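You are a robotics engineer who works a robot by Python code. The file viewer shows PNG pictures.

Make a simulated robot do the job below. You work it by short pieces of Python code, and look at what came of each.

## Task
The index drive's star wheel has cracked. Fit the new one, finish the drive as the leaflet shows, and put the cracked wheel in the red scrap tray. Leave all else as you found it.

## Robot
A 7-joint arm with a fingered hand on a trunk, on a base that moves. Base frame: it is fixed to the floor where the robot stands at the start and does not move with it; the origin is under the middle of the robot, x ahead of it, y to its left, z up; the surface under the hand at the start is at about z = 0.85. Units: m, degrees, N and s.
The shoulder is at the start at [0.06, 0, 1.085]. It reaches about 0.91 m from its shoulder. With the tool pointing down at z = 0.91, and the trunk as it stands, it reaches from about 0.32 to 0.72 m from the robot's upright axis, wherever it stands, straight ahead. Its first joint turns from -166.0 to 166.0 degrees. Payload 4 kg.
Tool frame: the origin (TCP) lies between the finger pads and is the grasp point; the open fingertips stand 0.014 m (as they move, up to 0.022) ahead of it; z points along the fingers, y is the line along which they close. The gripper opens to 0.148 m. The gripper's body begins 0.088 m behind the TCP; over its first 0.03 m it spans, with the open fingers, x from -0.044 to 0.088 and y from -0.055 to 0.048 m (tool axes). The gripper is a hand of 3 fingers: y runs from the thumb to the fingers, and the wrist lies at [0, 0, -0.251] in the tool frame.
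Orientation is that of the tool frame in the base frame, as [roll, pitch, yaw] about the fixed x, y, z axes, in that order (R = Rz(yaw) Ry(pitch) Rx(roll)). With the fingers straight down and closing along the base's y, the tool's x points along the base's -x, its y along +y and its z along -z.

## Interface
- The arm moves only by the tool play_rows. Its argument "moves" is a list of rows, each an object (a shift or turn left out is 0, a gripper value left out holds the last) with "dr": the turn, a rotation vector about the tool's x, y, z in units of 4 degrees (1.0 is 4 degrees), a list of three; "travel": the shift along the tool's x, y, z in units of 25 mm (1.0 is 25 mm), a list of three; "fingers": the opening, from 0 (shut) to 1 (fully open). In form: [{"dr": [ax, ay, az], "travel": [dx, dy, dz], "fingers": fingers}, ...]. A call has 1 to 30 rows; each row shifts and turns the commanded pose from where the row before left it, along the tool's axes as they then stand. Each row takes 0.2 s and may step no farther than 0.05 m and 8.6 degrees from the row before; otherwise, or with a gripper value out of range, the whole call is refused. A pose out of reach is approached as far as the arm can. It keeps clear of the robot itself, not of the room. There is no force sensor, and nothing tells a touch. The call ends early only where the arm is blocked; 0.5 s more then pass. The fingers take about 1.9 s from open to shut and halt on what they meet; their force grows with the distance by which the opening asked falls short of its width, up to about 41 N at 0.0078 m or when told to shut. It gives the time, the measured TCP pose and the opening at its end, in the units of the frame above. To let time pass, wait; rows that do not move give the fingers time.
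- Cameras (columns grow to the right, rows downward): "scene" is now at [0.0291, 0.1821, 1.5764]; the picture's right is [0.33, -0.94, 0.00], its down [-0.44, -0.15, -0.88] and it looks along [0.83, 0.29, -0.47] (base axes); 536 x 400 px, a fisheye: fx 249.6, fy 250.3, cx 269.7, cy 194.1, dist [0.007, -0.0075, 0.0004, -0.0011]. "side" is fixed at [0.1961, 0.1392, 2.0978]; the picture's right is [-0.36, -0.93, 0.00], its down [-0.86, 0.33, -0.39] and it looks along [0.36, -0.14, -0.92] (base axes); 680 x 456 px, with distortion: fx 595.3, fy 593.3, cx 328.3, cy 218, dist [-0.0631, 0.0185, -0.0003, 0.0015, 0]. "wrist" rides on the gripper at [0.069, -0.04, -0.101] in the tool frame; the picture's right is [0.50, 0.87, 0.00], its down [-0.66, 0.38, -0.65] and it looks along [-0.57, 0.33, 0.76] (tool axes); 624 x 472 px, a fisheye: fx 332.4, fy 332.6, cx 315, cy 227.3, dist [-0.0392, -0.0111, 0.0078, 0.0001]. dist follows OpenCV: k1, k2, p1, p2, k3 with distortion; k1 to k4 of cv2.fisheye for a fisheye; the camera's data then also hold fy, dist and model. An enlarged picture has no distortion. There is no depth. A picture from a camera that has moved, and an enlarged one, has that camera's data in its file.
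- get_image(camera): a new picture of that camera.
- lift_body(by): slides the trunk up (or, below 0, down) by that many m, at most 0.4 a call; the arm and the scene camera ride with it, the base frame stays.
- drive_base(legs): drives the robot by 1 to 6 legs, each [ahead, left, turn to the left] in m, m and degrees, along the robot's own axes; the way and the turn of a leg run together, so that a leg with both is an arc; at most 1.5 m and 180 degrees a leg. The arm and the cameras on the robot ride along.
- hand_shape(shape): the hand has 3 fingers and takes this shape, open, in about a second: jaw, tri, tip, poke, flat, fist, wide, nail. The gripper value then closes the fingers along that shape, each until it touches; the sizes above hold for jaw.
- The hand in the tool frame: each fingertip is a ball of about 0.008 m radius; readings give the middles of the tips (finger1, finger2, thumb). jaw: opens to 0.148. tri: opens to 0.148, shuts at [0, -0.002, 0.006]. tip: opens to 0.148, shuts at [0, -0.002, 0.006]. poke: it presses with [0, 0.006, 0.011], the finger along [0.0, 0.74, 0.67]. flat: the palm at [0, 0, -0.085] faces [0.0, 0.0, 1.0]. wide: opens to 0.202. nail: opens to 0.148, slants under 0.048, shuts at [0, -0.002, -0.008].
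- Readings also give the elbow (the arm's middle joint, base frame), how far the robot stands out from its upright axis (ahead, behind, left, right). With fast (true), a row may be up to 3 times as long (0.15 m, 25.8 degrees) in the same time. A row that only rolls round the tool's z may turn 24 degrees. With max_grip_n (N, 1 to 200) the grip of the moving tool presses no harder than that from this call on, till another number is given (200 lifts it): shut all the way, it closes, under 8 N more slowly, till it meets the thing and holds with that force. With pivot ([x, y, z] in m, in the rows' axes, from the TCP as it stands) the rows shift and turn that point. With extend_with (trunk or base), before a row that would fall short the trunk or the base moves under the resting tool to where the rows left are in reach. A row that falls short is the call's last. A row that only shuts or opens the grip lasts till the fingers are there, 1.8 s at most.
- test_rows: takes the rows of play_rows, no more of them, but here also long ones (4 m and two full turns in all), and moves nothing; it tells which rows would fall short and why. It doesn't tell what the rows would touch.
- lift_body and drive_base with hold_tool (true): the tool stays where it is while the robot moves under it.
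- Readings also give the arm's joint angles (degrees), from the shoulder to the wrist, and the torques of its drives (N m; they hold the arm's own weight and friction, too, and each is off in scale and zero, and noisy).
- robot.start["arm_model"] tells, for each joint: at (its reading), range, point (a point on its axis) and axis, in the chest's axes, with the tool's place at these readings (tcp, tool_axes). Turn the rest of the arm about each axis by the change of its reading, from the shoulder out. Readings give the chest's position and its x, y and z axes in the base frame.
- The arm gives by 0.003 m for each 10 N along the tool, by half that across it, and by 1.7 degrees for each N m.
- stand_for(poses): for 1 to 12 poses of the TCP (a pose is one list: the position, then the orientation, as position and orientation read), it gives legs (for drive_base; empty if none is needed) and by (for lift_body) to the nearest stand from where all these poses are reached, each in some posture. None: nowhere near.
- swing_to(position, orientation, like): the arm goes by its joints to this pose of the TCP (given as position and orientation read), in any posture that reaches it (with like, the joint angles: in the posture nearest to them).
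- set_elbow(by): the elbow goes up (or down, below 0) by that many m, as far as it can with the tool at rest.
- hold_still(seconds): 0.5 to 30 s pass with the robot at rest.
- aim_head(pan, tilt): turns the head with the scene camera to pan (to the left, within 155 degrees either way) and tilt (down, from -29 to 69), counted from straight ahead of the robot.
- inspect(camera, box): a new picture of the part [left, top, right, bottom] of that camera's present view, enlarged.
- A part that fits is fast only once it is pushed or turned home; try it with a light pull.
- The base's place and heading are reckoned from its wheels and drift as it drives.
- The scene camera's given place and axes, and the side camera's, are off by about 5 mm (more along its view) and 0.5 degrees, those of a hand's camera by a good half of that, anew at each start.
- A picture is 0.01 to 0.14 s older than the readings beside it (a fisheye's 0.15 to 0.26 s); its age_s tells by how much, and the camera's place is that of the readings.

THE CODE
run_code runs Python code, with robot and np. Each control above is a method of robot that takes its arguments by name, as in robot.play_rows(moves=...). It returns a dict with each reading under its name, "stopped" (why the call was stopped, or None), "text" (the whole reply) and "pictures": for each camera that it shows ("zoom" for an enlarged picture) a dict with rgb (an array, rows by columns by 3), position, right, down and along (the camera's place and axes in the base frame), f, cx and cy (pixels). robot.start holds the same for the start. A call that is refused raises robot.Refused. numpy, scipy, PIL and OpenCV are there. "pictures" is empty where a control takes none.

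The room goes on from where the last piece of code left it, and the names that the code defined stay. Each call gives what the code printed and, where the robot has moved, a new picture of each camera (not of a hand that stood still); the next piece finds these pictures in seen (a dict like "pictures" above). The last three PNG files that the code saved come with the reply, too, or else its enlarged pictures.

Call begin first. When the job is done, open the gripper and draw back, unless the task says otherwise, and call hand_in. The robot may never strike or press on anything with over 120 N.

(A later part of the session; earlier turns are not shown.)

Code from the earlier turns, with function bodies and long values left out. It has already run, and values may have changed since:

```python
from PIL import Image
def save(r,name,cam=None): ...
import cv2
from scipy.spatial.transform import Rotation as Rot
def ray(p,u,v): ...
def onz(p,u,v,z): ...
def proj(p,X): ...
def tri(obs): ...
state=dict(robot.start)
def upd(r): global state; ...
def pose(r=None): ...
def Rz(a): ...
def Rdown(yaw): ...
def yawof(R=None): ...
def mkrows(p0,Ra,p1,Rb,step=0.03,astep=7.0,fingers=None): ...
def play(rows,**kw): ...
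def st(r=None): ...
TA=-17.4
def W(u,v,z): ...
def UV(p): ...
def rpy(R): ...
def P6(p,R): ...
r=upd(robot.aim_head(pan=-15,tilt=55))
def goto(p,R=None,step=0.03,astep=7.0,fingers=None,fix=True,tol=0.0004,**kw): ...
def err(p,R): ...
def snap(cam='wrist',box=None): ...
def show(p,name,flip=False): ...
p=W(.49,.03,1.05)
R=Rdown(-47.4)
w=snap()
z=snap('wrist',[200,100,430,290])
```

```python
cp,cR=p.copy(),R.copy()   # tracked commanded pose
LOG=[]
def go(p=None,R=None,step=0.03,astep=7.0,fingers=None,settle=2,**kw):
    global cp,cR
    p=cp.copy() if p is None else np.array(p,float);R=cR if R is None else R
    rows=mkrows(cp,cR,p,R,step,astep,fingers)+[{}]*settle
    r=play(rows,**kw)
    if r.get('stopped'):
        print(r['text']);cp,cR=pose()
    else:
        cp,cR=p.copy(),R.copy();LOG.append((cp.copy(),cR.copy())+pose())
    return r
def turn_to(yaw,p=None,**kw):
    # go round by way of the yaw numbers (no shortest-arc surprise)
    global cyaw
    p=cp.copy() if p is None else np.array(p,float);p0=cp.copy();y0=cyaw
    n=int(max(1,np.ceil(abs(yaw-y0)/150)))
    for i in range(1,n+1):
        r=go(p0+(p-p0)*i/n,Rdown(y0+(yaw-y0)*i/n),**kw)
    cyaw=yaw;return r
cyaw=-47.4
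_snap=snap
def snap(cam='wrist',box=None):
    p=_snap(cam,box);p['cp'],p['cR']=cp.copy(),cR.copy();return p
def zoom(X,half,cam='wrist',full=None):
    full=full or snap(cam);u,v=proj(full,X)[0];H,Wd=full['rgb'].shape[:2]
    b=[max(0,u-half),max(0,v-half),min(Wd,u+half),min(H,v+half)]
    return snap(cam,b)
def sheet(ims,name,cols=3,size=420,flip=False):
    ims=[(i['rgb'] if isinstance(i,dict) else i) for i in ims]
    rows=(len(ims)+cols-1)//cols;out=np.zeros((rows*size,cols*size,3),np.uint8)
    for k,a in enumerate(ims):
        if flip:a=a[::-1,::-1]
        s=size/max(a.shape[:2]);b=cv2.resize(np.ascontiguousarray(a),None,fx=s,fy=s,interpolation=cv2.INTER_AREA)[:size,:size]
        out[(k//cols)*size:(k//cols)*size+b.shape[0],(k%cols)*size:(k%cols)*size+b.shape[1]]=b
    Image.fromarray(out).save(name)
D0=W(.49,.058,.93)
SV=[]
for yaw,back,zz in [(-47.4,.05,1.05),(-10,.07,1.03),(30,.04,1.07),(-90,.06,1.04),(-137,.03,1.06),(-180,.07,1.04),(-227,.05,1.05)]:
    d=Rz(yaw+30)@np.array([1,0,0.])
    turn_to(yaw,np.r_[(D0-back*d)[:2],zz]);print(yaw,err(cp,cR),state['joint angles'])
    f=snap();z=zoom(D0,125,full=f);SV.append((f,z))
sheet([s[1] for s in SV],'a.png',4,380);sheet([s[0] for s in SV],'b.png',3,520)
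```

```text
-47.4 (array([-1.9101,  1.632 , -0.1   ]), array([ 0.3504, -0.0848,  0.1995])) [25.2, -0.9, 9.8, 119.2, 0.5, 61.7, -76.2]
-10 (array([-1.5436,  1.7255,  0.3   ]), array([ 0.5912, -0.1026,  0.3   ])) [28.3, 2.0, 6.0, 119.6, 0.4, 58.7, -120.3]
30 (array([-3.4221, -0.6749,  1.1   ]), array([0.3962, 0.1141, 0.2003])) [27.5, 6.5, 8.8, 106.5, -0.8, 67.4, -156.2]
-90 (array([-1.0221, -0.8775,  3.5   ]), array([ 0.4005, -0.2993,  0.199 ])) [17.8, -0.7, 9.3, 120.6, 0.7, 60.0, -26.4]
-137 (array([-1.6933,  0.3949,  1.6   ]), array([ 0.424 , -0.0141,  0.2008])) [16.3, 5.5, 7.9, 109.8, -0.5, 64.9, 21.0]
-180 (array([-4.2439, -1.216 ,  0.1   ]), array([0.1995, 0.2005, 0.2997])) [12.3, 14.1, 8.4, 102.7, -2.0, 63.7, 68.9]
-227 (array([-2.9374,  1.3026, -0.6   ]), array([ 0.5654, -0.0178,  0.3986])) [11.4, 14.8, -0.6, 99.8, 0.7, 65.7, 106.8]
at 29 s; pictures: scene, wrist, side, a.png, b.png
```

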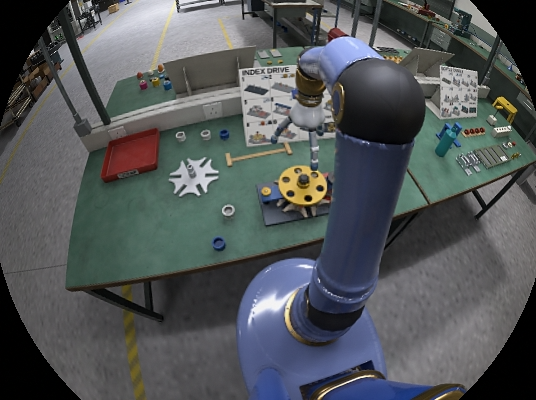

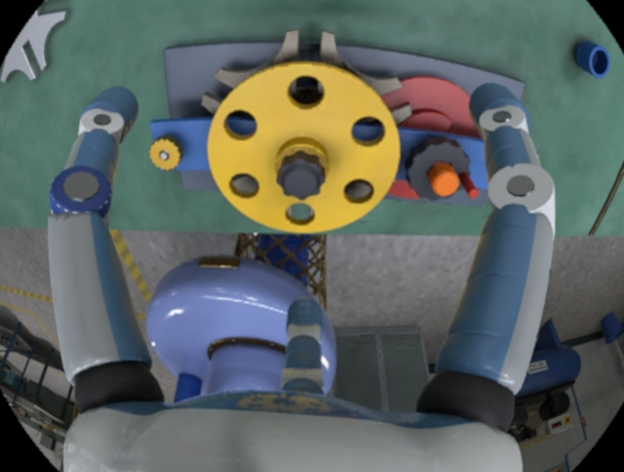

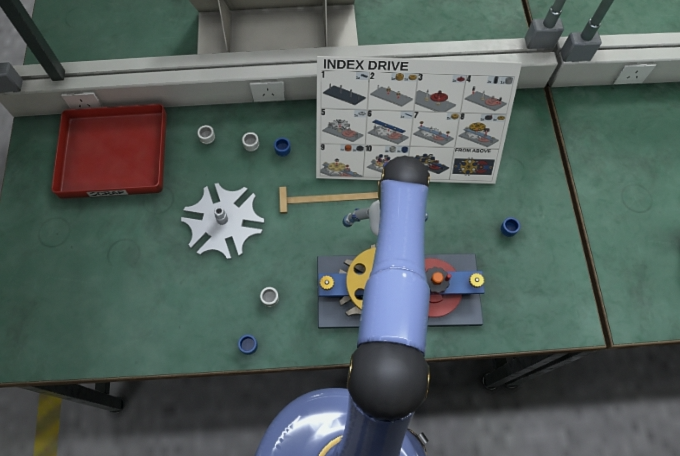

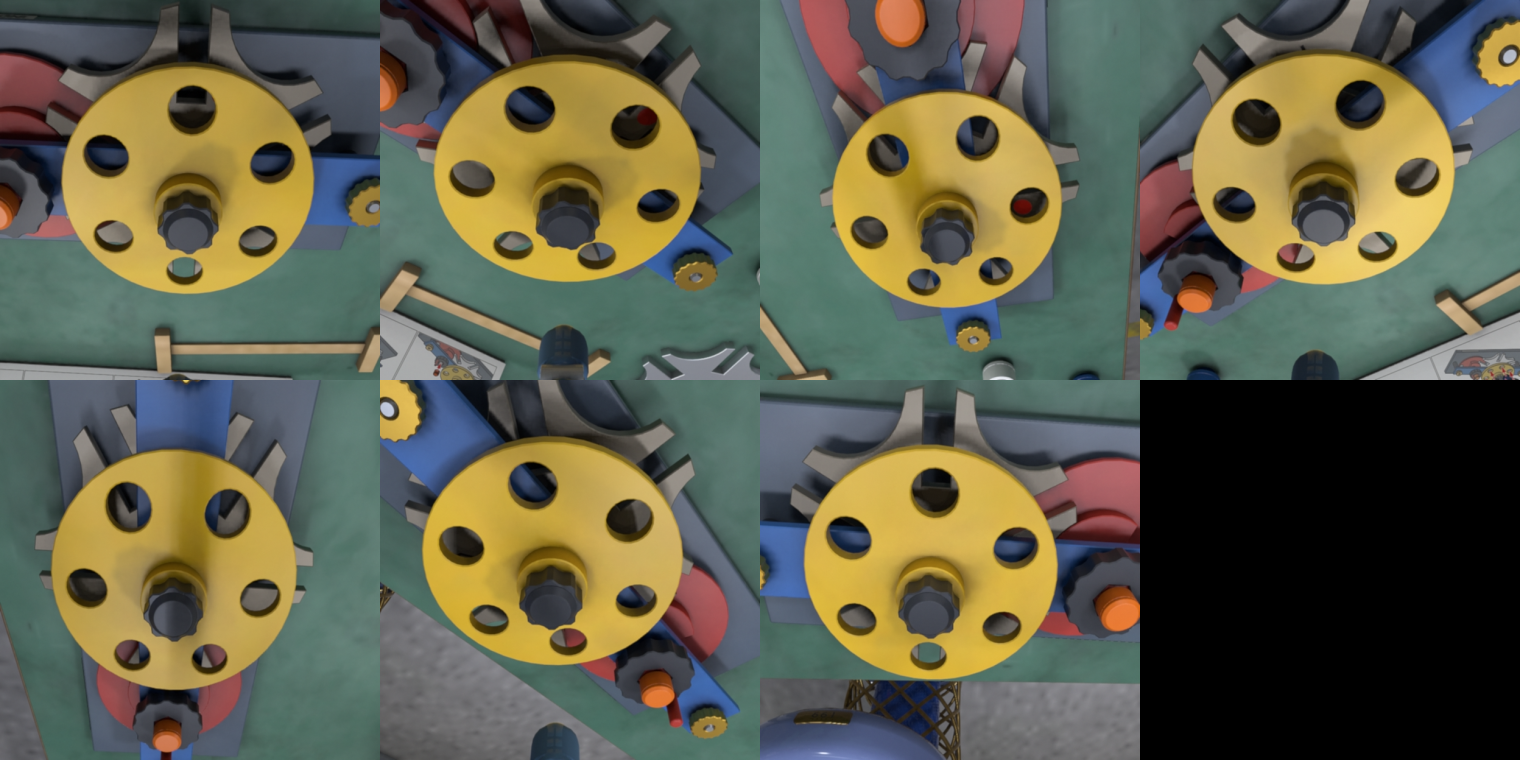

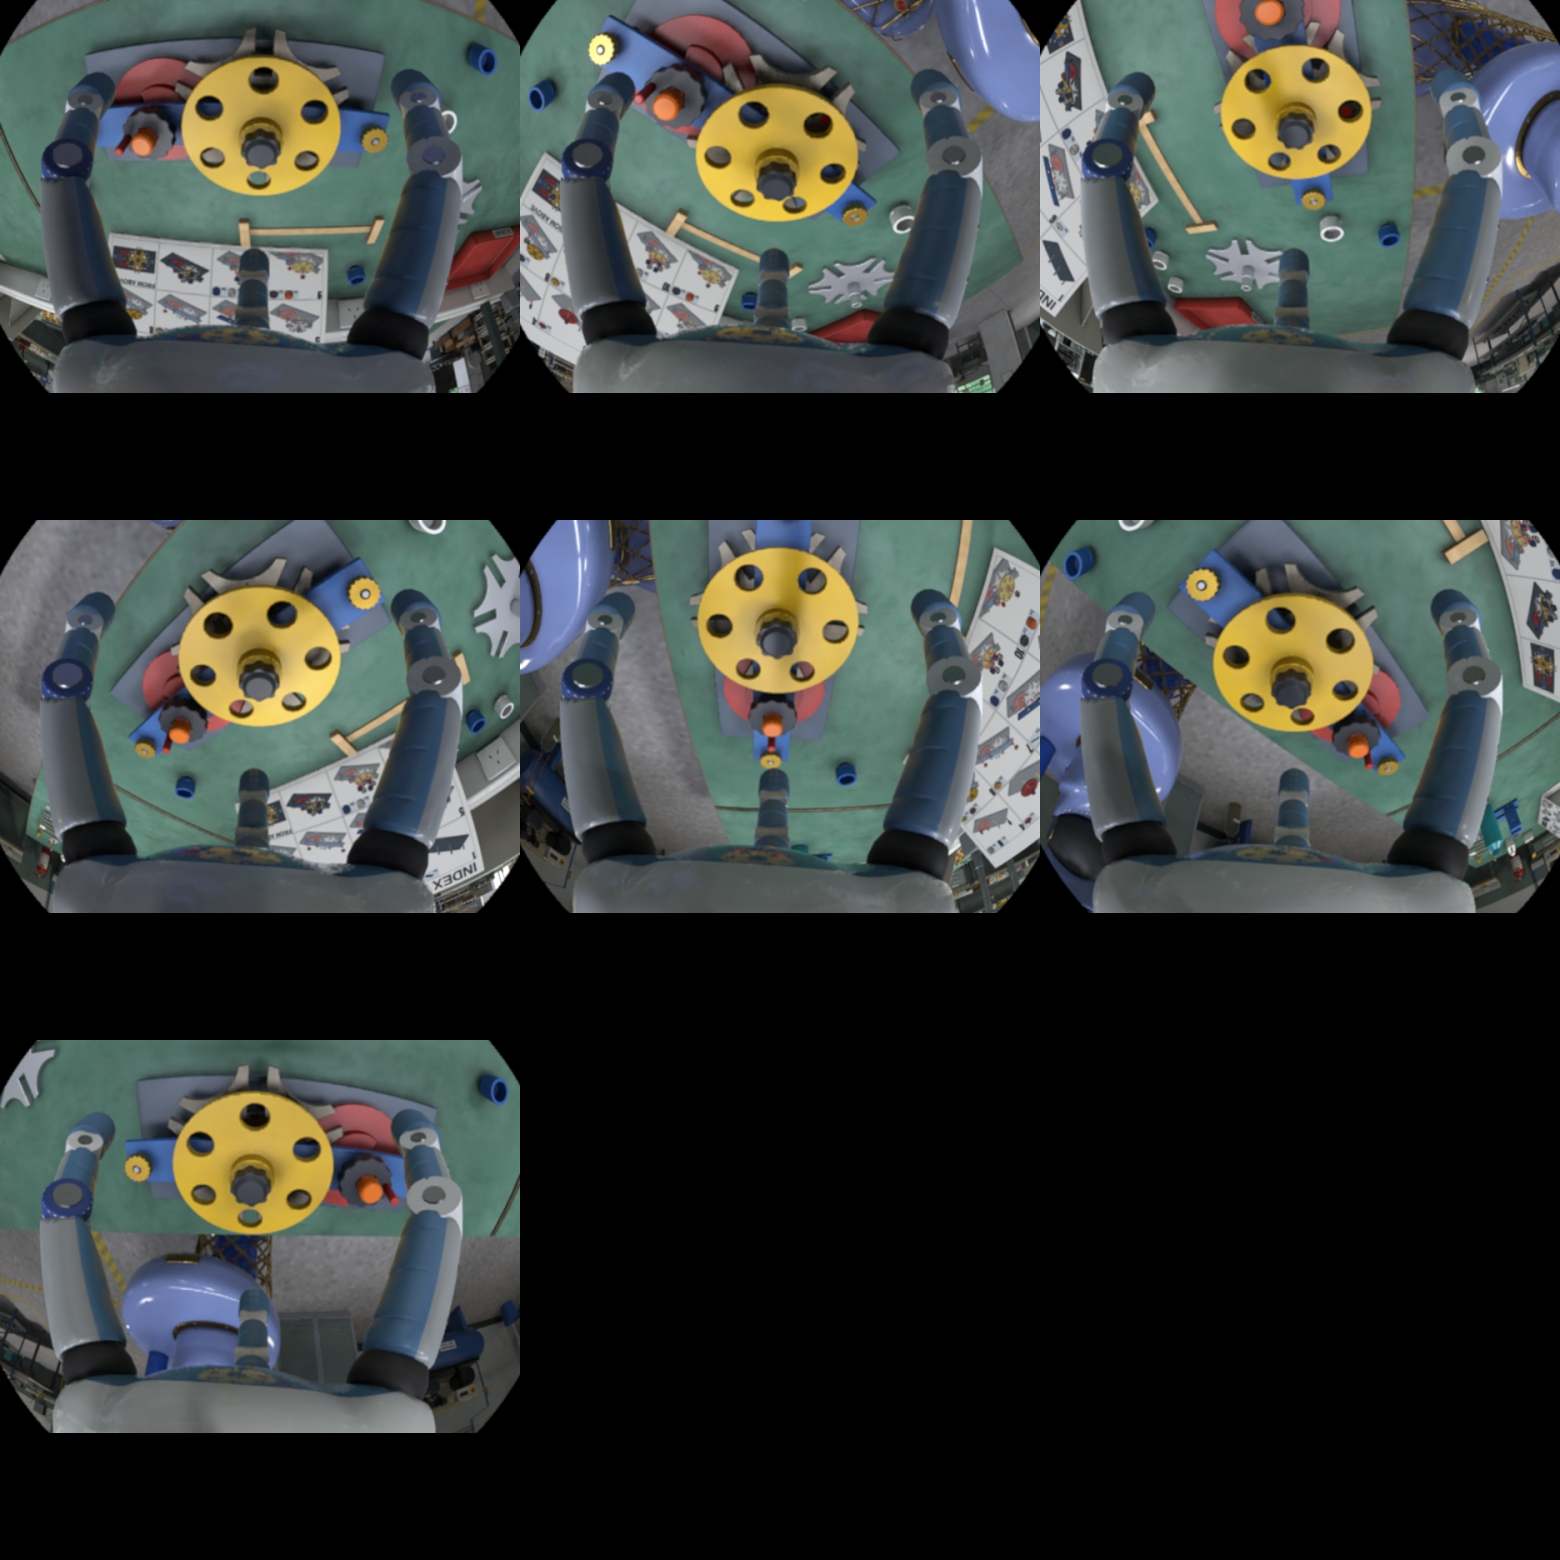

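```python
from scipy.optimize import least_squares
from scipy.ndimage import map_coordinates, gaussian_filter
k=624/380
a=[(192,109),(272,161),(257,241),(184,270),(113,236),(106,156),(187,231)]
b=[(928,656),(856,619),(849,536),(935,492),(1015,547),(1001,627),(930,612)]
for (u,v),(u2,v2) in zip(a,b):
    X,e=tri([(SV[0][1],u*k,v*k),(SV[6][1],(u2-760)*k,(v2-380)*k)]);print(UV(X),e)
# nominal mount
ms=[(z['tR'].T@(z['position']-z['tp']),z['tR'].T@np.stack([z['right'],z['down'],z['along']],1)) for f,z in SV]
tc0=np.mean([m[0] for m in ms],0);Rc0=Rot.from_matrix([m[1] for m in ms]).mean().as_matrix()
print(tc0,Rc0,np.std([m[0] for m in ms],0),[np.round(np.degrees(Rot.from_matrix(Rc0.T@m[1]).as_rotvec()),2) for m in ms])
```

```text
[0.4333 0.0654 0.9213] [0.0062, 0.0062]
[0.4636 0.1126 0.92  ] [0.0062, 0.0062]
[0.5202 0.1096 0.9204] [0.0058, 0.0058]
[0.5446 0.0603 0.9202] [0.0058, 0.0058]
[0.5144 0.0137 0.9209] [0.006, 0.006]
[0.4588 0.0164 0.9221] [0.0061, 0.0061]
[0.4901 0.0624 0.9526] [0.0058, 0.0058]
[ 0.0687 -0.0401 -0.1003] [[ 0.5001 -0.6549 -0.5666]
 [ 0.866   0.379   0.3263]
 [ 0.001  -0.6538  0.7566]] [0.0008 0.0006 0.0012] [array([-0.07,  0.06, -0.11]), array([0.05, 0.03, 0.01]), array([0.02, 0.01, 0.09]), array([ 0.05, -0.11,  0.04]), array([-0.08,  0.  ,  0.01]), array([ 0.01,  0.  , -0.14]), array([0.03, 0.01, 0.08])]
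at 29 s; pictures: none, as the robot has not moved
```

```python
def camR(p): return np.stack([p['right'],p['down'],p['along']],1)
def setcam(p,pos,Rm):
    q=dict(p);q['position']=pos;q['right'],q['down'],q['along']=Rm[:,0],Rm[:,1],Rm[:,2];return q
def circ(c,r,n=60,a0=0,a1=360,Rm=None):
    t=np.radians(np.linspace(a0,a1,n,endpoint=(a1-a0)!=360));P=np.stack([r*np.cos(t),r*np.sin(t),0*t],1)
    T=np.stack([-np.sin(t),np.cos(t),0*t],1)
    if Rm is not None: P=P@Rm.T;T=T@Rm.T
    return np.array(c)+P,T
def seg(a,b,n=20,m=0.05):
    a=np.array(a,float);b=np.array(b,float);t=np.linspace(m,1-m,n)[:,None]
    return a+(b-a)*t,np.tile((b-a)/np.linalg.norm(b-a),(n,1))
def cat(L): return np.vstack([l[0] for l in L]),np.vstack([l[1] for l in L])
def smooth(p):
    if '_g' not in p: p['_g']=gaussian_filter(p['rgb'].astype(np.float32),(1,1,0))
    return p['_g']
def edges(p,P,T,rng=8,thr=3,chan=None,sign=0,near=0.5):
    g=smooth(p);uv=proj(p,P);t=proj(p,P+T*1e-4)-uv;t/=np.linalg.norm(t,axis=1)[:,None]+1e-12;n=np.stack([-t[:,1],t[:,0]],1)
    s=np.arange(-rng,rng+.01,.5);xy=uv[:,None]+n[:,None]*s[None,:,None]
    vals=0
    for o in (-1.5,0,1.5):
        q=xy+t[:,None]*o
        vals=vals+np.stack([map_coordinates(g[...,c],[q[...,1],q[...,0]],order=1,mode='nearest') for c in range(3)],-1)/3
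    d=np.gradient(vals,.5,axis=1)
    if chan is None: m=np.linalg.norm(d,axis=2)
    else:
        m=d@np.array(chan,float);m=np.abs(m) if sign is 0 else m*np.reshape(sign,(-1,1))
    sc=m*(1-near*np.abs(s)/rng)
    i=np.clip(np.argmax(sc,1),1,len(s)-2);j=np.arange(len(P))
    for _ in range(2): i=np.clip(i+np.argmax(np.stack([m[j,i-1],m[j,i],m[j,i+1]],1),1)-1,1,len(s)-2)
    y0,y1,y2=m[j,i-1],m[j,i],m[j,i+1];off=np.clip(.5*(y0-y2)/(y0-2*y1+y2-1e-9),-1,1)
    ss=s[i]+off*.5;H,Wd=g.shape[:2]
    ok=(y1>thr)&(i>1)&(i<len(s)-2)&(uv[:,0]>3)&(uv[:,0]<Wd-3)&(uv[:,1]>3)&(uv[:,1]<H-3)
    return uv+n*ss[:,None],n,ok
def draw(p,curves,col=(255,0,255),img=None,scale=1,rad=1):
    img=(cv2.resize(p['rgb'],None,fx=scale,fy=scale,interpolation=cv2.INTER_CUBIC) if scale!=1 else p['rgb'].copy()) if img is None else img
    for c in curves:
        P=c[0] if isinstance(c,tuple) else c
        for u,v in proj(p,P):
            if abs(u)<5000 and abs(v)<5000: cv2.circle(img,(int(round(((u+.5)*scale-.5)*16)),int(round(((v+.5)*scale-.5)*16))),int(rad*12),col,-1,cv2.LINE_AA,4)
    return img
def dial(c,ang,Rr=0.0745,rp=0.0555,rh=0.0125,rim=True):
    L=[circ(c+rp*np.array([np.cos(np.radians(ang+60*i)),np.sin(np.radians(ang+60*i)),0]),rh,24) for i in range(6)]
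    if rim: L.append(circ(c,Rr,90))
    return L
# hole centres by colour
def holes(z):
    a=z['rgb'].astype(float);y=((a[...,0]>130)&(a[...,1]>100)&(a[...,0]-a[...,2]>70)&(a[...,1]-a[...,2]>50)).astype(np.uint8)
    cs,h=cv2.findContours(y,cv2.RETR_CCOMP,cv2.CHAIN_APPROX_NONE);i0=np.argmax([cv2.contourArea(c) for c in cs])
    out=[cv2.fitEllipse(c) for c,hh in zip(cs,h[0]) if hh[3]==i0 and 1200<cv2.contourArea(c)<6000]
    return out
Dc=W(.489,.063,.921);
PV=[]
for f,z in SV:
    hs=holes(z);obj=[];img=[]
    H=np.array([Dc+.0555*np.array([np.cos(np.radians(TA-2.5+60*i)),np.sin(np.radians(TA-2.5+60*i)),0]) for i in range(6)]);uv=proj(z,H)
    for h in hs:
        d=np.linalg.norm(uv-h[0],axis=1);i=d.argmin()
        if d[i]<40: obj.append(H[i]);img.append(h[0])
    obj=np.array(obj);img=np.array(img)
    def mk(x): return setcam(z,z['position']+x[:3],Rot.from_rotvec(x[3:]).as_matrix()@camR(z))
    s=least_squares(lambda x:np.r_[(proj(mk(x),obj)-img).ravel(),x[:3]*200,x[3:]*100],np.zeros(6));print(len(obj),s.x,np.abs(s.fun).max());PV.append(mk(s.x))
sheet([draw(z,dial(Dc,TA-2.5)) for z in PV[:6]],'a.png',3,520)
```

```text
code12:26: SyntaxWarning: "is" with 'int' literal. Did you mean "=="?
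  m=d@np.array(chan,float);m=np.abs(m) if sign is 0 else m*np.reshape(sign,(-1,1))
6 [ 0.0014  0.0057 -0.0006  0.002  -0.0032 -0.0035] 1.138445126217792
5 [-0.0012  0.0054 -0.0008  0.0016  0.0012  0.005 ] 1.0732100059966636
6 [-0.0031  0.004  -0.0005  0.0016  0.0034 -0.0024] 0.8025233518162549
6 [ 0.004   0.0033 -0.0001  0.0002 -0.0018  0.0062] 0.8009696895670703
6 [ 0.006  -0.0008  0.      0.0008 -0.0042  0.0051] 1.1920720272055458
6 [ 0.0035 -0.004  -0.0015 -0.0013 -0.0031  0.0024] 0.7942736066052005
6 [-0.0022 -0.0045 -0.0007 -0.0022 -0.0005  0.0035] 0.8948656143295
at 29 s; pictures: a.png
```

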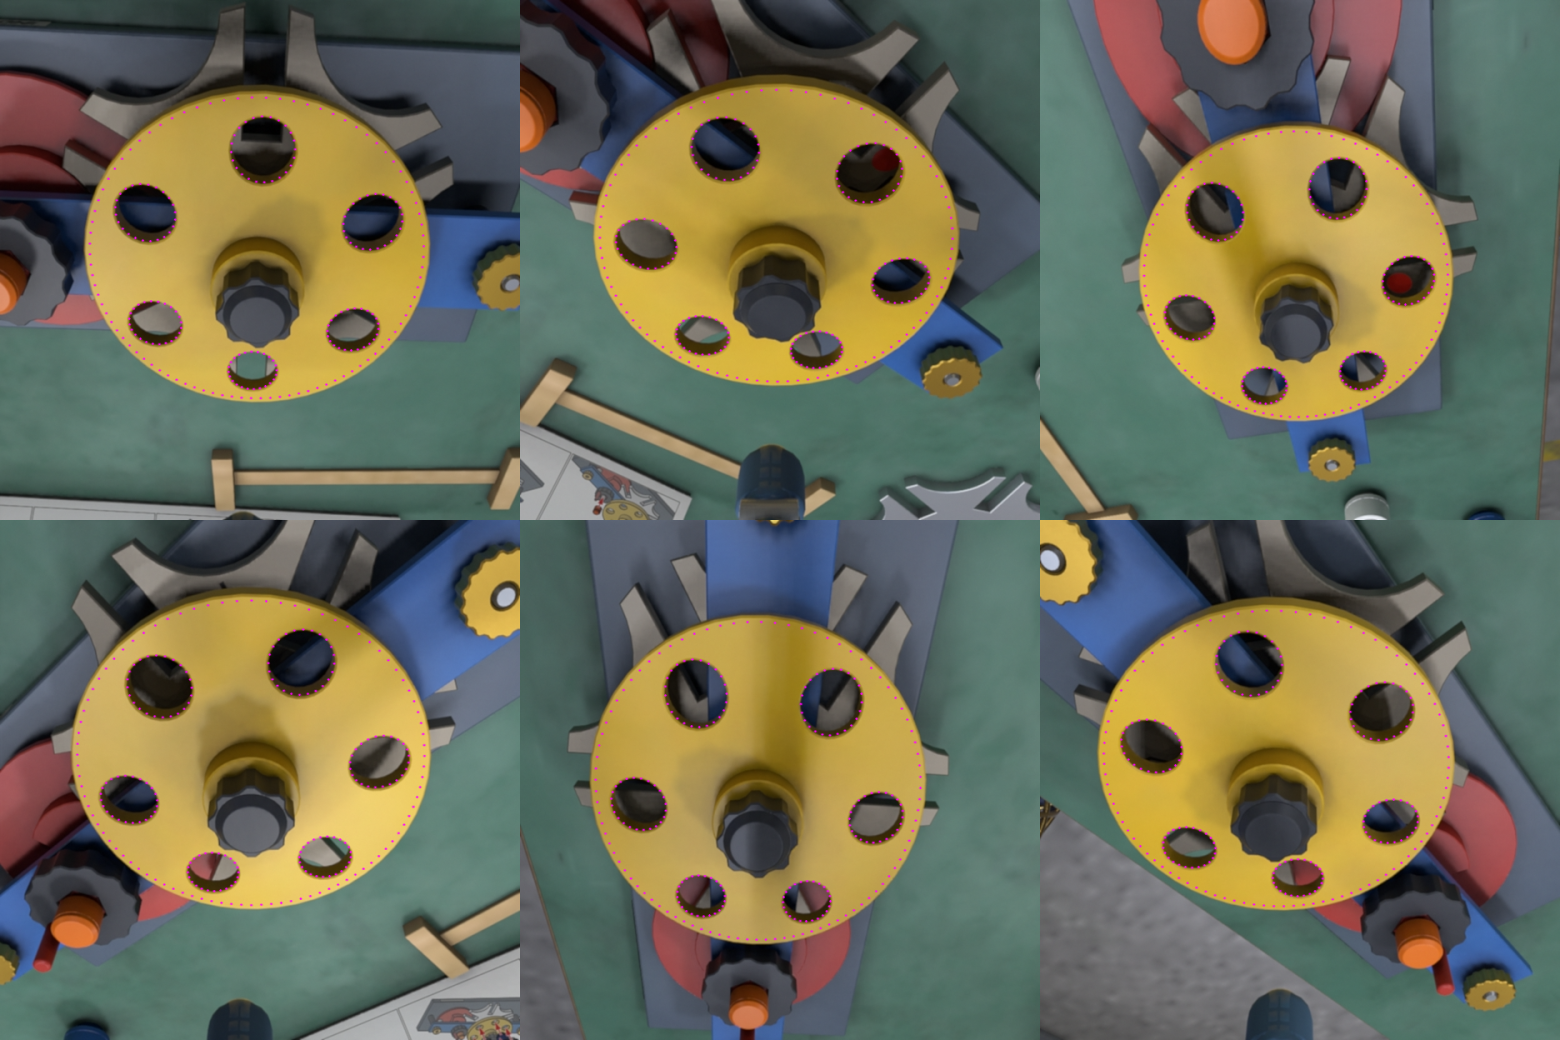

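```python
def tips_world(p,R):
    return p+np.array(state['fingertips'])@R.T
def view_pose(X,yaw,tilt,dist,up=10):
    # tilt>0: camera looks more level; X appears 'up' degrees above the picture's middle
    R=Rdown(yaw);ax=(R@Rc0)[:,0].copy();ax[2]=0;ax/=np.linalg.norm(ax)
    R=Rot.from_rotvec(-np.radians(tilt)*ax).as_matrix()@R
    C=R@Rc0;d=np.cos(np.radians(up))*C[:,2]-np.sin(np.radians(up))*C[:,1]
    return np.array(X)-d*dist-R@tc0,R
Dc=W(.489,.063,.921)
plan=[(-227.4,-25,.27,5),(-137,20,.32,15),(-137,-25,.28,5),(-47.4,-25,.28,5),(-47.4,15,.25,18),(0,15,.3,15)]
for pl in plan:
    p,R=view_pose(Dc,*pl);print(pl,UV(p),tips_world(p,R)[:,2],'cam',UV(p+R@tc0),'wrist',UV(p-.251*R[:,2]))
```

```text
(-227.4, -25, 0.27, 5) [0.51   0.0624 1.0617] [1.0735 1.0221 1.0728] cam [0.5397 0.0628 1.1862] wrist [0.404  0.0624 1.2892]
(-137, 20, 0.32, 15) [0.4888 0.1835 1.0769] [1.0574 1.0991 1.0565] cam [0.4877 0.2925 1.144 ] wrist [0.4882 0.2693 1.3128]
(-137, -25, 0.28, 5) [0.4894 0.0859 1.0715] [1.0833 1.0319 1.0826] cam [0.4889 0.1156 1.196 ] wrist [ 0.4902 -0.0202  1.299 ]
(-47.4, -25, 0.28, 5) [0.4661 0.0636 1.0715] [1.0833 1.0319 1.0826] cam [0.4364 0.0632 1.196 ] wrist [0.5722 0.0636 1.299 ]
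(-47.4, 15, 0.25, 18) [0.4384 0.0636 1.0422] [1.0258 1.0575 1.025 ] cam [0.3357 0.0632 1.1185] wrist [0.3735 0.0636 1.2846]
(0, 15, 0.3, 15) [ 0.4254 -0.0053  1.0717] [1.0554 1.087  1.0546] cam [ 0.3561 -0.0812  1.148 ] wrist [ 0.3814 -0.0531  1.3142]
at 29 s; pictures: none, as the robot has not moved
```

```python
for pl in plan:
    p,R=view_pose(Dc,*pl);go(p,R);cyaw=pl[0];print(pl,err(cp,cR),state['joint angles'],state['chest position'])
    f=snap();z=zoom(Dc,125,full=f);SV.append((f,z))
turn_to(-47.4,W(.45,.06,1.06))
sheet([s[1] for s in SV[7:]],'a.png',3,520)
```

```text
(-227.4, -25, 0.27, 5) (array([-3.7663, -0.1523,  0.8093]), array([ 0.351 , -0.1583, -0.0652])) [13.9, -6.3, -2.6, 127.2, 12.2, 35.6, 95.0] [0.0983, 0.1219, 1.0859]
(-137, 20, 0.32, 15) (array([-1.6895,  0.1651,  2.5643]), array([0.2398, 0.0413, 0.003 ])) [-4.8, 7.6, 14.9, 106.7, -21.5, 73.9, 56.5] [0.0981, 0.1219, 1.0859]
(-137, -25, 0.28, 5) (array([-2.5148, -2.7313,  1.0874]), array([0.1433, 0.0795, 0.2622])) [23.5, 11.4, -0.7, 104.4, 23.4, 76.7, -3.1] [0.098, 0.122, 1.0859]
(-47.4, -25, 0.28, 5) (array([-2.6691,  0.0105,  2.2874]), array([ 0.2983, -0.1466,  0.1788])) [19.3, 20.0, 11.7, 92.6, -7.1, 92.7, -66.7] [0.0981, 0.1219, 1.0859]
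(-47.4, 15, 0.25, 18) (array([-1.2938, -1.7544,  1.6253]), array([ 0.4164, -0.239 ,  0.1718])) [25.5, -10.5, 6.3, 131.9, 9.3, 44.8, -85.2] [0.0979, 0.1221, 1.0859]
(0, 15, 0.3, 15) (array([-2.297 ,  1.6708,  1.2886]), array([0.3587, 0.0468, 0.3498])) [25.9, -2.1, -10.8, 117.8, 16.4, 64.1, -151.8] [0.098, 0.1221, 1.0859]
at 45 s; pictures: scene, wrist, side, a.png
```

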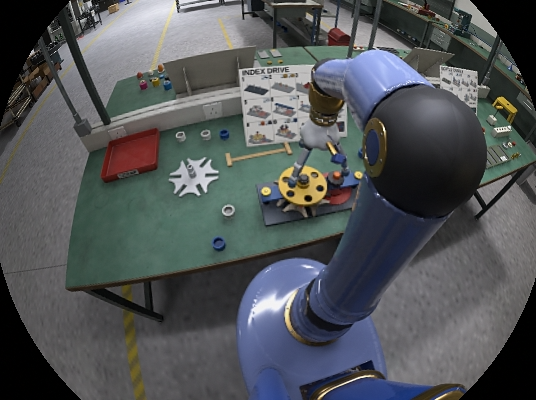

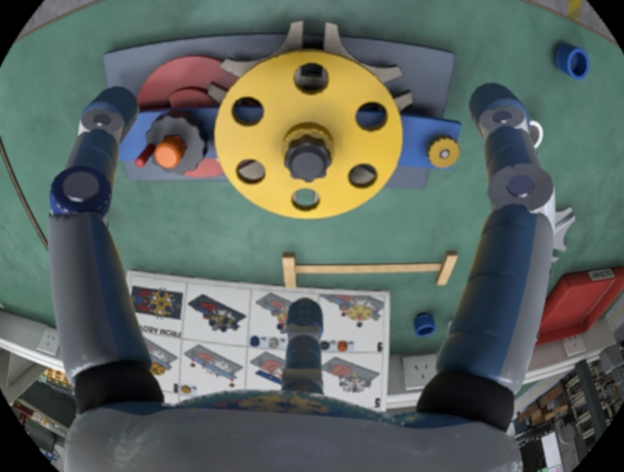

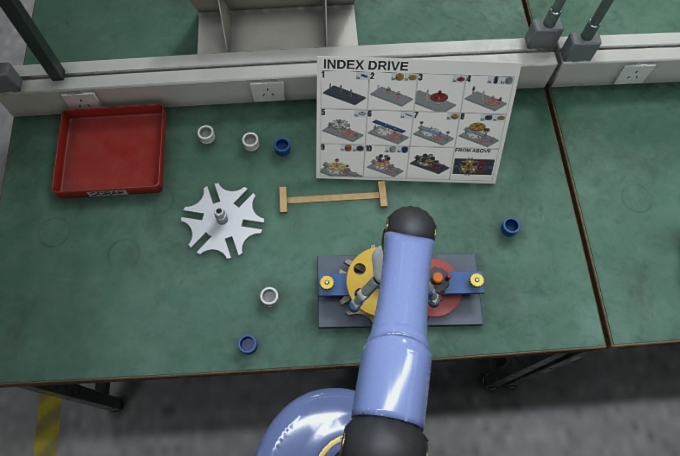

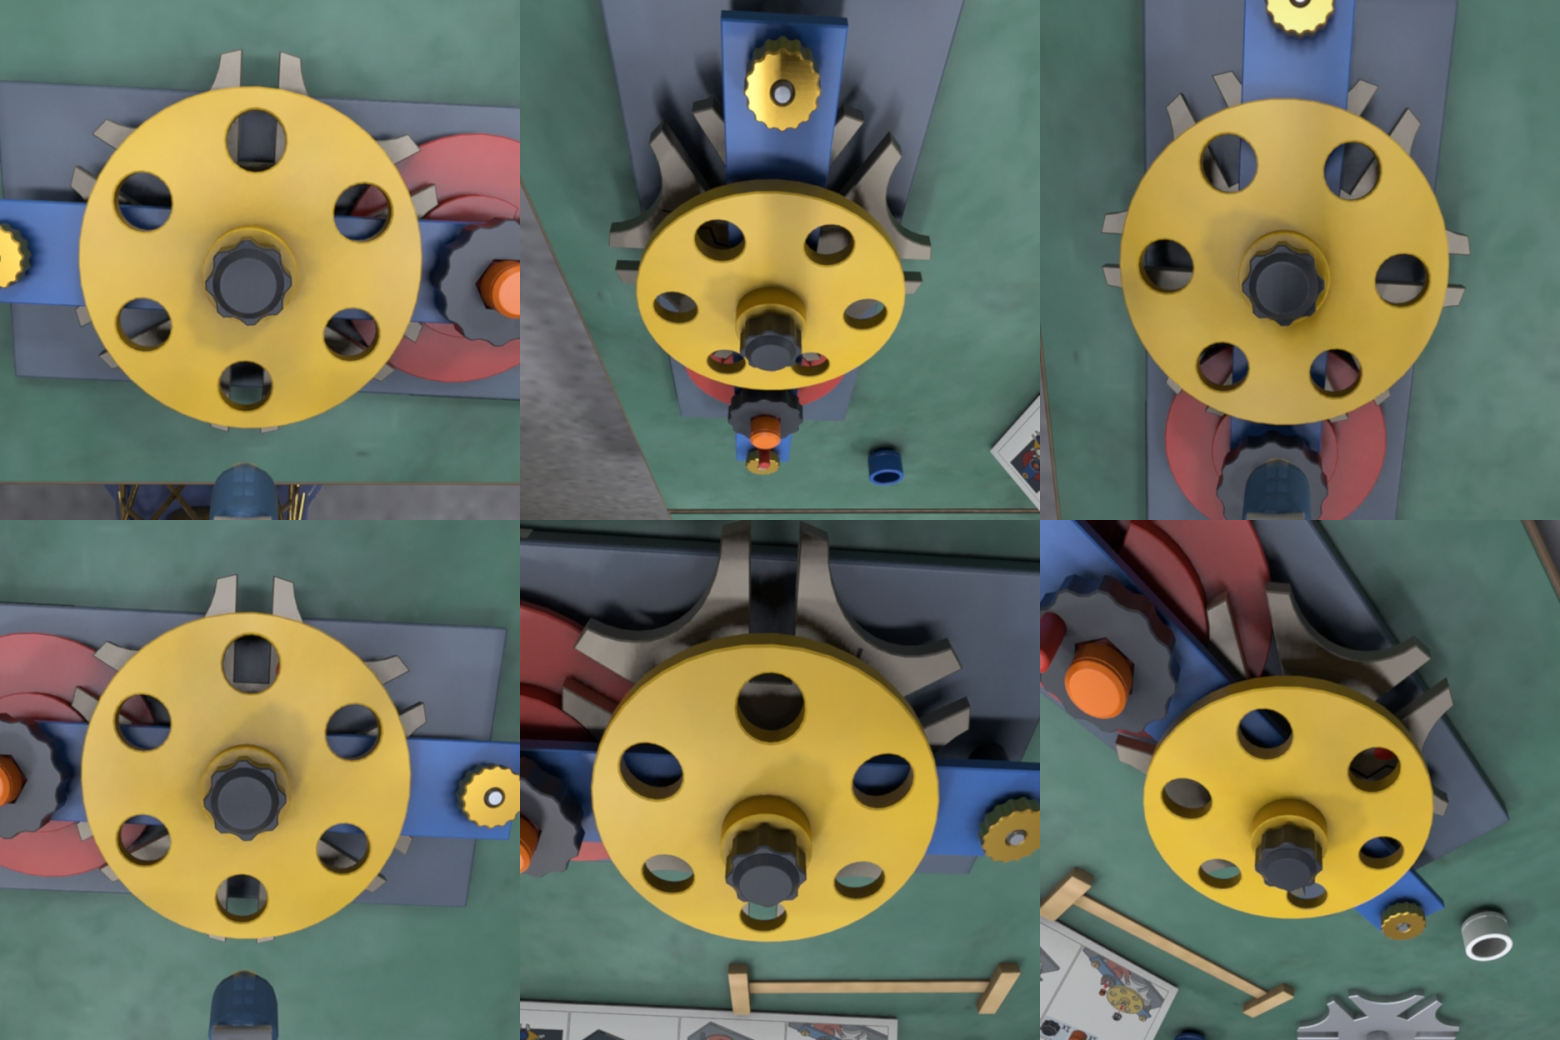

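```python
def rv(x): return Rot.from_rotvec(x).as_matrix()
def adj(z,x): return setcam(z,z['position']+x[:3],rv(x[3:])@camR(z))
DP=dict(Rr=.0772,rp=.0555,rh=.0127);ANG=TA-2.5
OBS=[]
for f,z in SV:
    smooth(z)
    q=setcam(z,z['position']+.0055*z['right'],camR(z))
    P,T=cat(dial(Dc,ANG,**DP))
    sg=np.r_[np.ones(144),-np.ones(90)]
    for rng in (12,8,4,3):
        e,n,ok=edges(q,P,T,rng,8,chan=[.6,.6,-.5],sign=sg*(-1),near=.3)
        s=least_squares(lambda x:np.r_[((proj(adj(q,x),P)-e)*n).sum(1)[ok],x[:3]*100,x[3:]*50],np.zeros(6),loss='soft_l1',f_scale=.5)
        q=adj(q,s.x)
    OBS.append((z,q,e,n,ok));print(ok.sum(),np.median(np.abs(s.fun)).round(2),camR(z).T@(q['position']-z['position'])*1000,np.degrees(Rot.from_matrix(camR(z).T@camR(q)).as_rotvec()))
sheet([draw(o[1],dial(Dc,ANG,**DP)) for o in OBS[7:]],'a.png',3,520)
```

```text
21 0.28 [  9.8689 -49.9323 -15.2086] [-10.2359  -0.4091  -2.7678]
17 0.25 [  4.5012 -27.4843 -23.0038] [-5.3174  0.3117  2.7795]
16 0.73 [ 16.574    3.0582 -12.3857] [ 0.7628 -0.9313 -0.453 ]
24 0.29 [  5.0825 -23.142   -5.2989] [-5.4729  0.2943  1.8406]
11 0.06 [13.1377  0.9567 -6.7362] [-0.5797 -0.9843 -0.4322]
20 0.29 [ -6.8079 -27.1485 -35.4547] [-4.8599  2.2083 -0.4275]
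13 0.2 [ -1.6516 -46.2754 -13.8671] [-9.518   1.425   1.9329]
0 0.0 [ 5.5     0.0006 -0.0002] [-0. -0. -0.]
24 0.71 [-11.8649  -8.6668   8.5924] [-1.7168  3.5943 -1.4084]
10 0.23 [-53.0209 -13.6909  -8.4053] [-2.4889 10.6755  2.8751]
6 0.04 [ 6.6644  3.2415 -6.2161] [-0.2665  0.0422  0.1282]
23 0.13 [  7.9879  -9.8776 -15.998 ] [-3.5673 -0.4524 -0.0408]
18 0.68 [-0.9591 -7.2622  9.3744] [-1.8622  1.4567 -1.7576]
at 45 s; pictures: a.png
```

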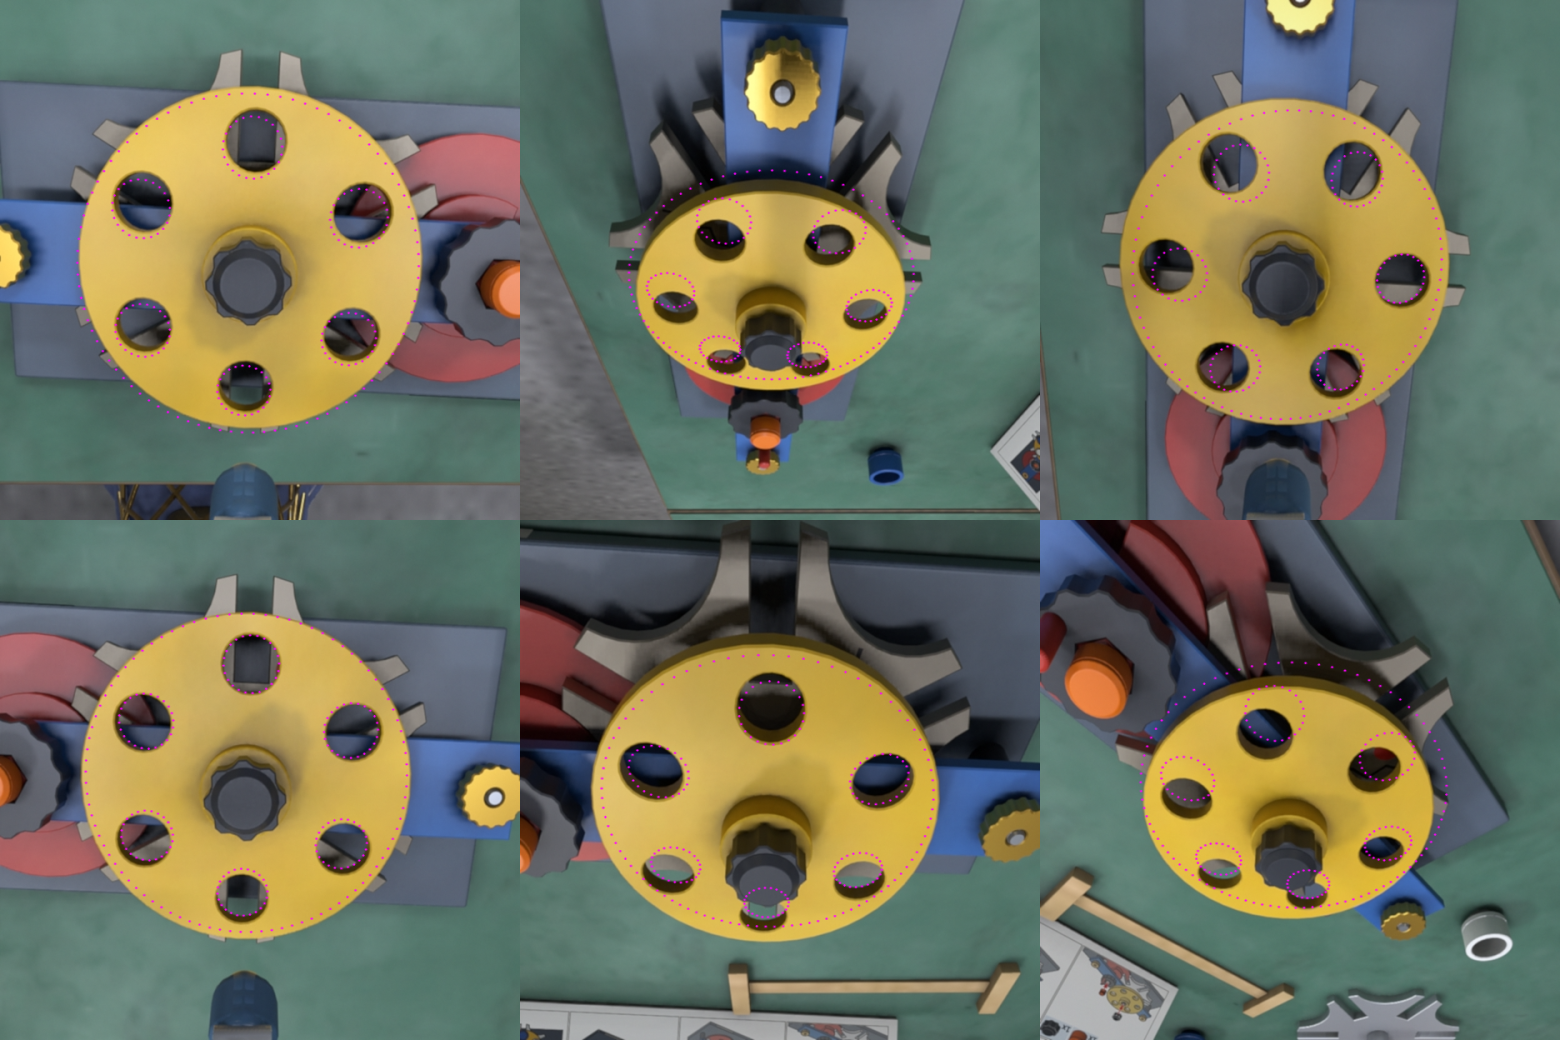

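```python
OBS=[]
for f,z in SV:
    q=setcam(z,z['position']+.0055*z['right'],camR(z))
    P,T=cat(dial(Dc,ANG,**DP))
    sg=np.r_[np.ones(144),-np.ones(90)]
    for rng in (12,8,4,3):
        e,n,ok=edges(q,P,T,rng,8,chan=[.6,.6,-.5],sign=sg,near=.3)
        s=least_squares(lambda x:np.r_[((proj(adj(q,x),P)-e)*n).sum(1)[ok],x[:3]*100,x[3:]*50],np.zeros(6),loss='soft_l1',f_scale=.5)
        q=adj(q,s.x)
    OBS.append((z,q,e,n,ok));print(ok.sum(),np.median(np.abs(s.fun)).round(2),camR(z).T@(q['position']-z['position'])*1000,np.degrees(Rot.from_matrix(camR(z).T@camR(q)).as_rotvec()))
def campose(z,mode):
    if mode=='cam': R=camR(z)@Rc0.T;return z['position']-R@tc0,R
    if mode=='read': return z['tp'],z['tR']
    return z['cp'],z['cR']
def fitall(mode):
    def res(x):
        tc=tc0+x[:3];Rc=Rc0@rv(x[3:6]);c=Dc+x[6:9];Rd=rv([x[13],x[14],0])
        P,_=cat(dial(np.zeros(3),ANG+x[9],DP['Rr']+x[10],DP['rp']+x[11],DP['rh']+x[12]));P=P@Rd.T+c
        out=[]
        for z,q,e,n,ok in OBS:
            p,R=campose(z,mode);qq=setcam(z,p+R@tc,R@Rc);out.append(((proj(qq,P)-e)*n).sum(1)[ok])
        return np.concatenate(out)
    s=least_squares(res,np.zeros(15),loss='soft_l1',f_scale=1,x_scale='jac');x=s.x
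    print(mode,'med',np.median(np.abs(s.fun)).round(2),'dt',x[:3]*1000,'dr',np.degrees(x[3:6]),'c',UV(Dc+x[6:9]),'ang',ANG+x[9],'R',np.array(list(DP.values()))+x[10:13],'tilt',np.degrees(x[13:]));return x
XS={m:fitall(m) for m in ('cam','read','cmd')}
```

```text
234 0.16 [ 6.8976 -1.7904 -0.6229] [-0.3444 -0.2239  0.1498]
234 0.15 [ 5.6252 -0.6822  0.5013] [-0.046   0.2211 -0.1897]
234 0.16 [5.6767 1.0663 0.9524] [ 0.0522 -0.1249  0.1671]
234 0.13 [ 5.417  -1.2674 -1.0583] [-0.108   0.2406 -0.2756]
234 0.2 [ 6.541  -0.4349 -1.4567] [ 0.1968  0.2473 -0.1701]
234 0.16 [ 6.276  -2.5792 -0.425 ] [-0.0002  0.0145 -0.0845]
234 0.17 [ 5.3882 -0.4019  0.1943] [-0.0066  0.1393 -0.1021]
234 0.3 [2.9755 2.3002 1.3287] [-0.008   0.3229 -0.2984]
231 0.15 [ 4.0659 -0.6408 -5.1149] [0.365  0.2557 0.1671]
234 0.24 [5.85   0.6108 0.928 ] [ 0.0025  0.2516 -0.2376]
234 0.25 [6.9992 2.3361 1.0631] [ 0.0071 -0.0122  0.118 ]
228 0.16 [5.8379 0.6688 0.2409] [ 0.2474  0.2363 -0.1345]
228 0.13 [ 7.8669 -1.5199 -1.9644] [ 0.0014 -0.2173  0.0286]
cam med 1.06 dt [-2.5988  8.3921 -2.4692] dr [ 0.6168 -0.0373 -0.0618] c [0.4885 0.0619 0.9301] ang -19.94856447941104 R [0.0744 0.0536 0.0123] tilt [0.1864 0.2795]
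read med 1.34 dt [ 0.1282  5.4589 -3.3719] dr [-0.0588  0.3703 -0.5529] c [0.4885 0.0617 0.9311] ang -19.34677599448494 R [0.0751 0.0541 0.0124] tilt [-0.0106  0.1026]
cmd med 1.15 dt [  1.7117   3.4051 -10.2288] dr [ 0.2618  0.7988 -0.7661] c [0.4912 0.0617 0.9278] ang -19.184076631027192 R [0.0776 0.056  0.0128] tilt [-0.1581  0.1987]
at 45 s; pictures: none, as the robot has not moved
```

```python
def dif(a,b):
    o=[]
    for f,z in SV:
        p,R=campose(z,a);p2,R2=campose(z,b);o.append(np.r_[(p-p2)*1000,np.degrees(Rot.from_matrix(R@R2.T).as_rotvec())])
    return np.array(o)
for a,b in (('cam','read'),('cam','cmd'),('read','cmd')):
    d=dif(a,b);print(a,b,d.mean(0),d.std(0))
print(dif('cam','cmd'))
print([ (np.round((f['position']-z['position'])*1000,2)) for f,z in SV])
```

```text
cam read [ 0.0456  0.0033  0.0438 -0.009  -0.0016  0.0002] [0.8948 0.6955 1.0181 0.0729 0.0714 0.0606]
cam cmd [-2.3392 -0.0356  1.2409  0.3552 -0.0463  0.2077] [1.1006 1.0026 0.8913 0.1166 0.1378 0.1398]
read cmd [-2.3848 -0.0388  1.1971  0.3642 -0.0446  0.2075] [0.9525 1.3462 1.1027 0.123  0.1384 0.1226]
[[-2.1252  0.5602  0.5982  0.3044 -0.1481  0.3187]
 [-1.4034  2.131   1.0795  0.6054 -0.0492  0.309 ]
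 [-3.646  -0.6024  2.3897  0.4131  0.1774  0.1366]
 [-0.9258 -0.0746  0.885   0.4156 -0.2289  0.0947]
 [-3.2428 -0.2357  0.6595  0.3482  0.0018  0.1935]
 [-3.2596 -1.6878  0.7049  0.2818  0.2335  0.404 ]
 [-2.8845  0.8189 -0.4108  0.4958 -0.026   0.3418]
 [-4.2039 -0.4901  0.5518  0.1669 -0.1814 -0.1124]
 [-0.5553  0.0418  2.5679  0.2287 -0.0969  0.0254]
 [-2.5137 -1.6806  1.9645  0.226  -0.0568  0.2413]
 [-1.4995  0.3483  2.2654  0.307  -0.0437  0.2109]
 [-2.9762 -0.5079  0.663   0.3795 -0.2454  0.1883]
 [-1.1737  0.9162  2.213   0.4458  0.0615  0.3488]]
[array([0., 0., 0.]), array([0., 0., 0.]), array([0., 0., 0.]), array([0., 0., 0.]), array([0., 0., 0.]), array([0., 0., 0.]), array([0., 0., 0.]), array([0., 0., 0.]), array([0., 0., 0.]), array([0., 0., 0.]), array([0., 0., 0.]), array([0., 0., 0.]), array([0., 0., 0.])]
at 45 s; pictures: none, as the robot has not moved
```

```python
def toolpose(z):
    p1,R1=campose(z,'cam');p2,R2=z['tp'],z['tR']
    return (p1+p2)/2,Rot.from_matrix([R1,R2]).mean().as_matrix()
from scipy.sparse import lil_matrix
N=len(OBS)
def res(x):
    tc=tc0+x[:3];Rc=Rc0@rv(x[3:6]);c=Dc+x[6:9];Rd=rv([x[13],x[14],0])
    P,_=cat(dial(np.zeros(3),ANG+x[9],DP['Rr']+x[10],DP['rp']+x[11],DP['rh']+x[12]));P=P@Rd.T+c
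    out=[x[:3]/.004,x[3:6]/np.radians(.4),x[13:15]/np.radians(.3)]
    for i,(z,q,e,n,ok) in enumerate(OBS):
        d=x[15+6*i:21+6*i];p,R=TPs[i];p=p+d[:3];R=rv(d[3:])@R
        qq=setcam(z,p+R@tc,R@Rc);r=((proj(qq,P)-e)*n).sum(1)[ok]
        out+= [np.clip(r,-1,1)/.6+ (r-np.clip(r,-1,1))*.3,d[:3]/.00043,d[3:]/np.radians(.04)]
    return np.concatenate(out)
TPs=[toolpose(o[0]) for o in OBS]
s=least_squares(res,np.zeros(15+6*N),x_scale='jac');x=s.x
sd=np.sqrt(np.diag(np.linalg.inv(s.jac.T@s.jac)))
print('dt',x[:3]*1000,sd[:3]*1000,'dr',np.degrees(x[3:6]),np.degrees(sd[3:6]));print('c',UV(Dc+x[6:9]),sd[6:9]*1000,'ang',ANG+x[9],'R',np.array(list(DP.values()))+x[10:13],sd[10:13],'tilt',np.degrees(x[13:15]))
D=x[15:].reshape(-1,6);print(D[:,:3].std(0)*1000,np.degrees(D[:,3:]).std(0),np.median(np.abs(s.fun))*.6)
tc=tc0+x[:3];Rc=Rc0@rv(x[3:6]);Dc=Dc+x[6:9];ANG+=x[9]
DP=dict(zip(DP,np.array(list(DP.values()))+x[10:13]))
VW=[];VF=[]
for i,(f,z) in enumerate(SV):
    p,R=TPs[i];p=p+D[i,:3];R=rv(D[i,3:])@R;VW.append(setcam(z,p+R@tc,R@Rc));VF.append(setcam(f,p+R@tc,R@Rc))
    print(i,(p-z['cp'])*1000,np.degrees(Rot.from_matrix(R@z['cR'].T).as_rotvec()))
```

```text
dt [-0.0763  7.018  -1.5402] [0.5573 0.3688 0.974 ] dr [ 0.0388 -0.0559  0.0902] [0.0224 0.0641 0.071 ]
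c [0.4885 0.0619 0.9299] [0.1291 0.1268 0.539 ] ang -20.119150125350046 R [0.0748 0.0539 0.0123] [0.0003 0.0002 0.0001] tilt [-0.0112  0.0434]
[0.5791 0.4891 0.3592] [0.0367 0.0584 0.1262] 0.16516597972360145
0 [-2.7956  0.0427  1.1177] [ 0.2689 -0.2243  0.0673]
1 [-1.1669  2.1866  1.2465] [ 0.6042 -0.0947  0.4137]
2 [-3.0421 -0.3591  1.8641] [ 0.4302  0.1844 -0.0484]
3 [-1.72   -0.3266  1.757 ] [ 0.3529 -0.2262  0.2804]
4 [-2.1624  0.536   1.0462] [ 0.41   -0.0059  0.3079]
5 [-2.9498 -2.0104 -0.0021] [0.2527 0.2516 0.378 ]
6 [-3.8514  0.3913 -0.4818] [0.5073 0.0178 0.3861]
7 [-4.6639  0.1267  0.6447] [ 0.2475 -0.1482  0.0361]
8 [-1.3078  0.2396  2.2758] [ 0.3248 -0.152  -0.0043]
9 [-1.8567 -1.4818  1.6773] [ 0.1943 -0.0161  0.3508]
10 [-1.7259  0.3148  2.2648] [ 0.3174 -0.1046  0.0544]
11 [-1.7062 -1.4512  0.8048] [ 0.3779 -0.1414  0.2822]
12 [-1.7577  1.3078  1.6318] [0.4071 0.0544 0.1936]
at 45 s; pictures: none, as the robot has not moved
```

```python
def resync(L=None):
    global cp,cR
    L=L or LOG
    G=Rot.from_matrix([l[3]@l[1].T for l in L]).mean().as_matrix()
    t=np.mean([l[2]-G@l[0] for l in L],0)
    n=G@cp+t;print('resync',len(L),(n-cp)*1000,np.degrees(Rot.from_matrix(G).as_rotvec()))
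    cp=n;cR=G@cR;LOG.clear()
resync()
def cal(z):
    p,R=toolpose(z);q=setcam(z,p+R@tc,R@Rc);q['p'],q['R']=p,R;return q
def intool(z): return setcam(z,tc,Rc)
def ball(p,c,r,n=40):
    d=np.array(c)-p['position'];d/=np.linalg.norm(d);a=np.cross(d,[.3,.5,.8]);a/=np.linalg.norm(a);return circ(c,r,n,Rm=np.stack([a,np.cross(d,a),d],1))
f=snap();out=[]
for t in state['fingertips']:
    u,v=proj(intool(f),t)[0];z=intool(snap('wrist',[u-45,v-45,u+45,v+45]));out.append(draw(z,[ball(z,t,.008)],rad=2))
sheet(out,'a.png',3,450)
show(draw(VW[8],[]),'b.png');show(VW[11],'c.png')
```

```text
resync 14 [-2.3455 -0.0079  1.2411] [ 0.3531 -0.0471  0.1999]
at 45 s; pictures: a.png, b.png, c.png
```

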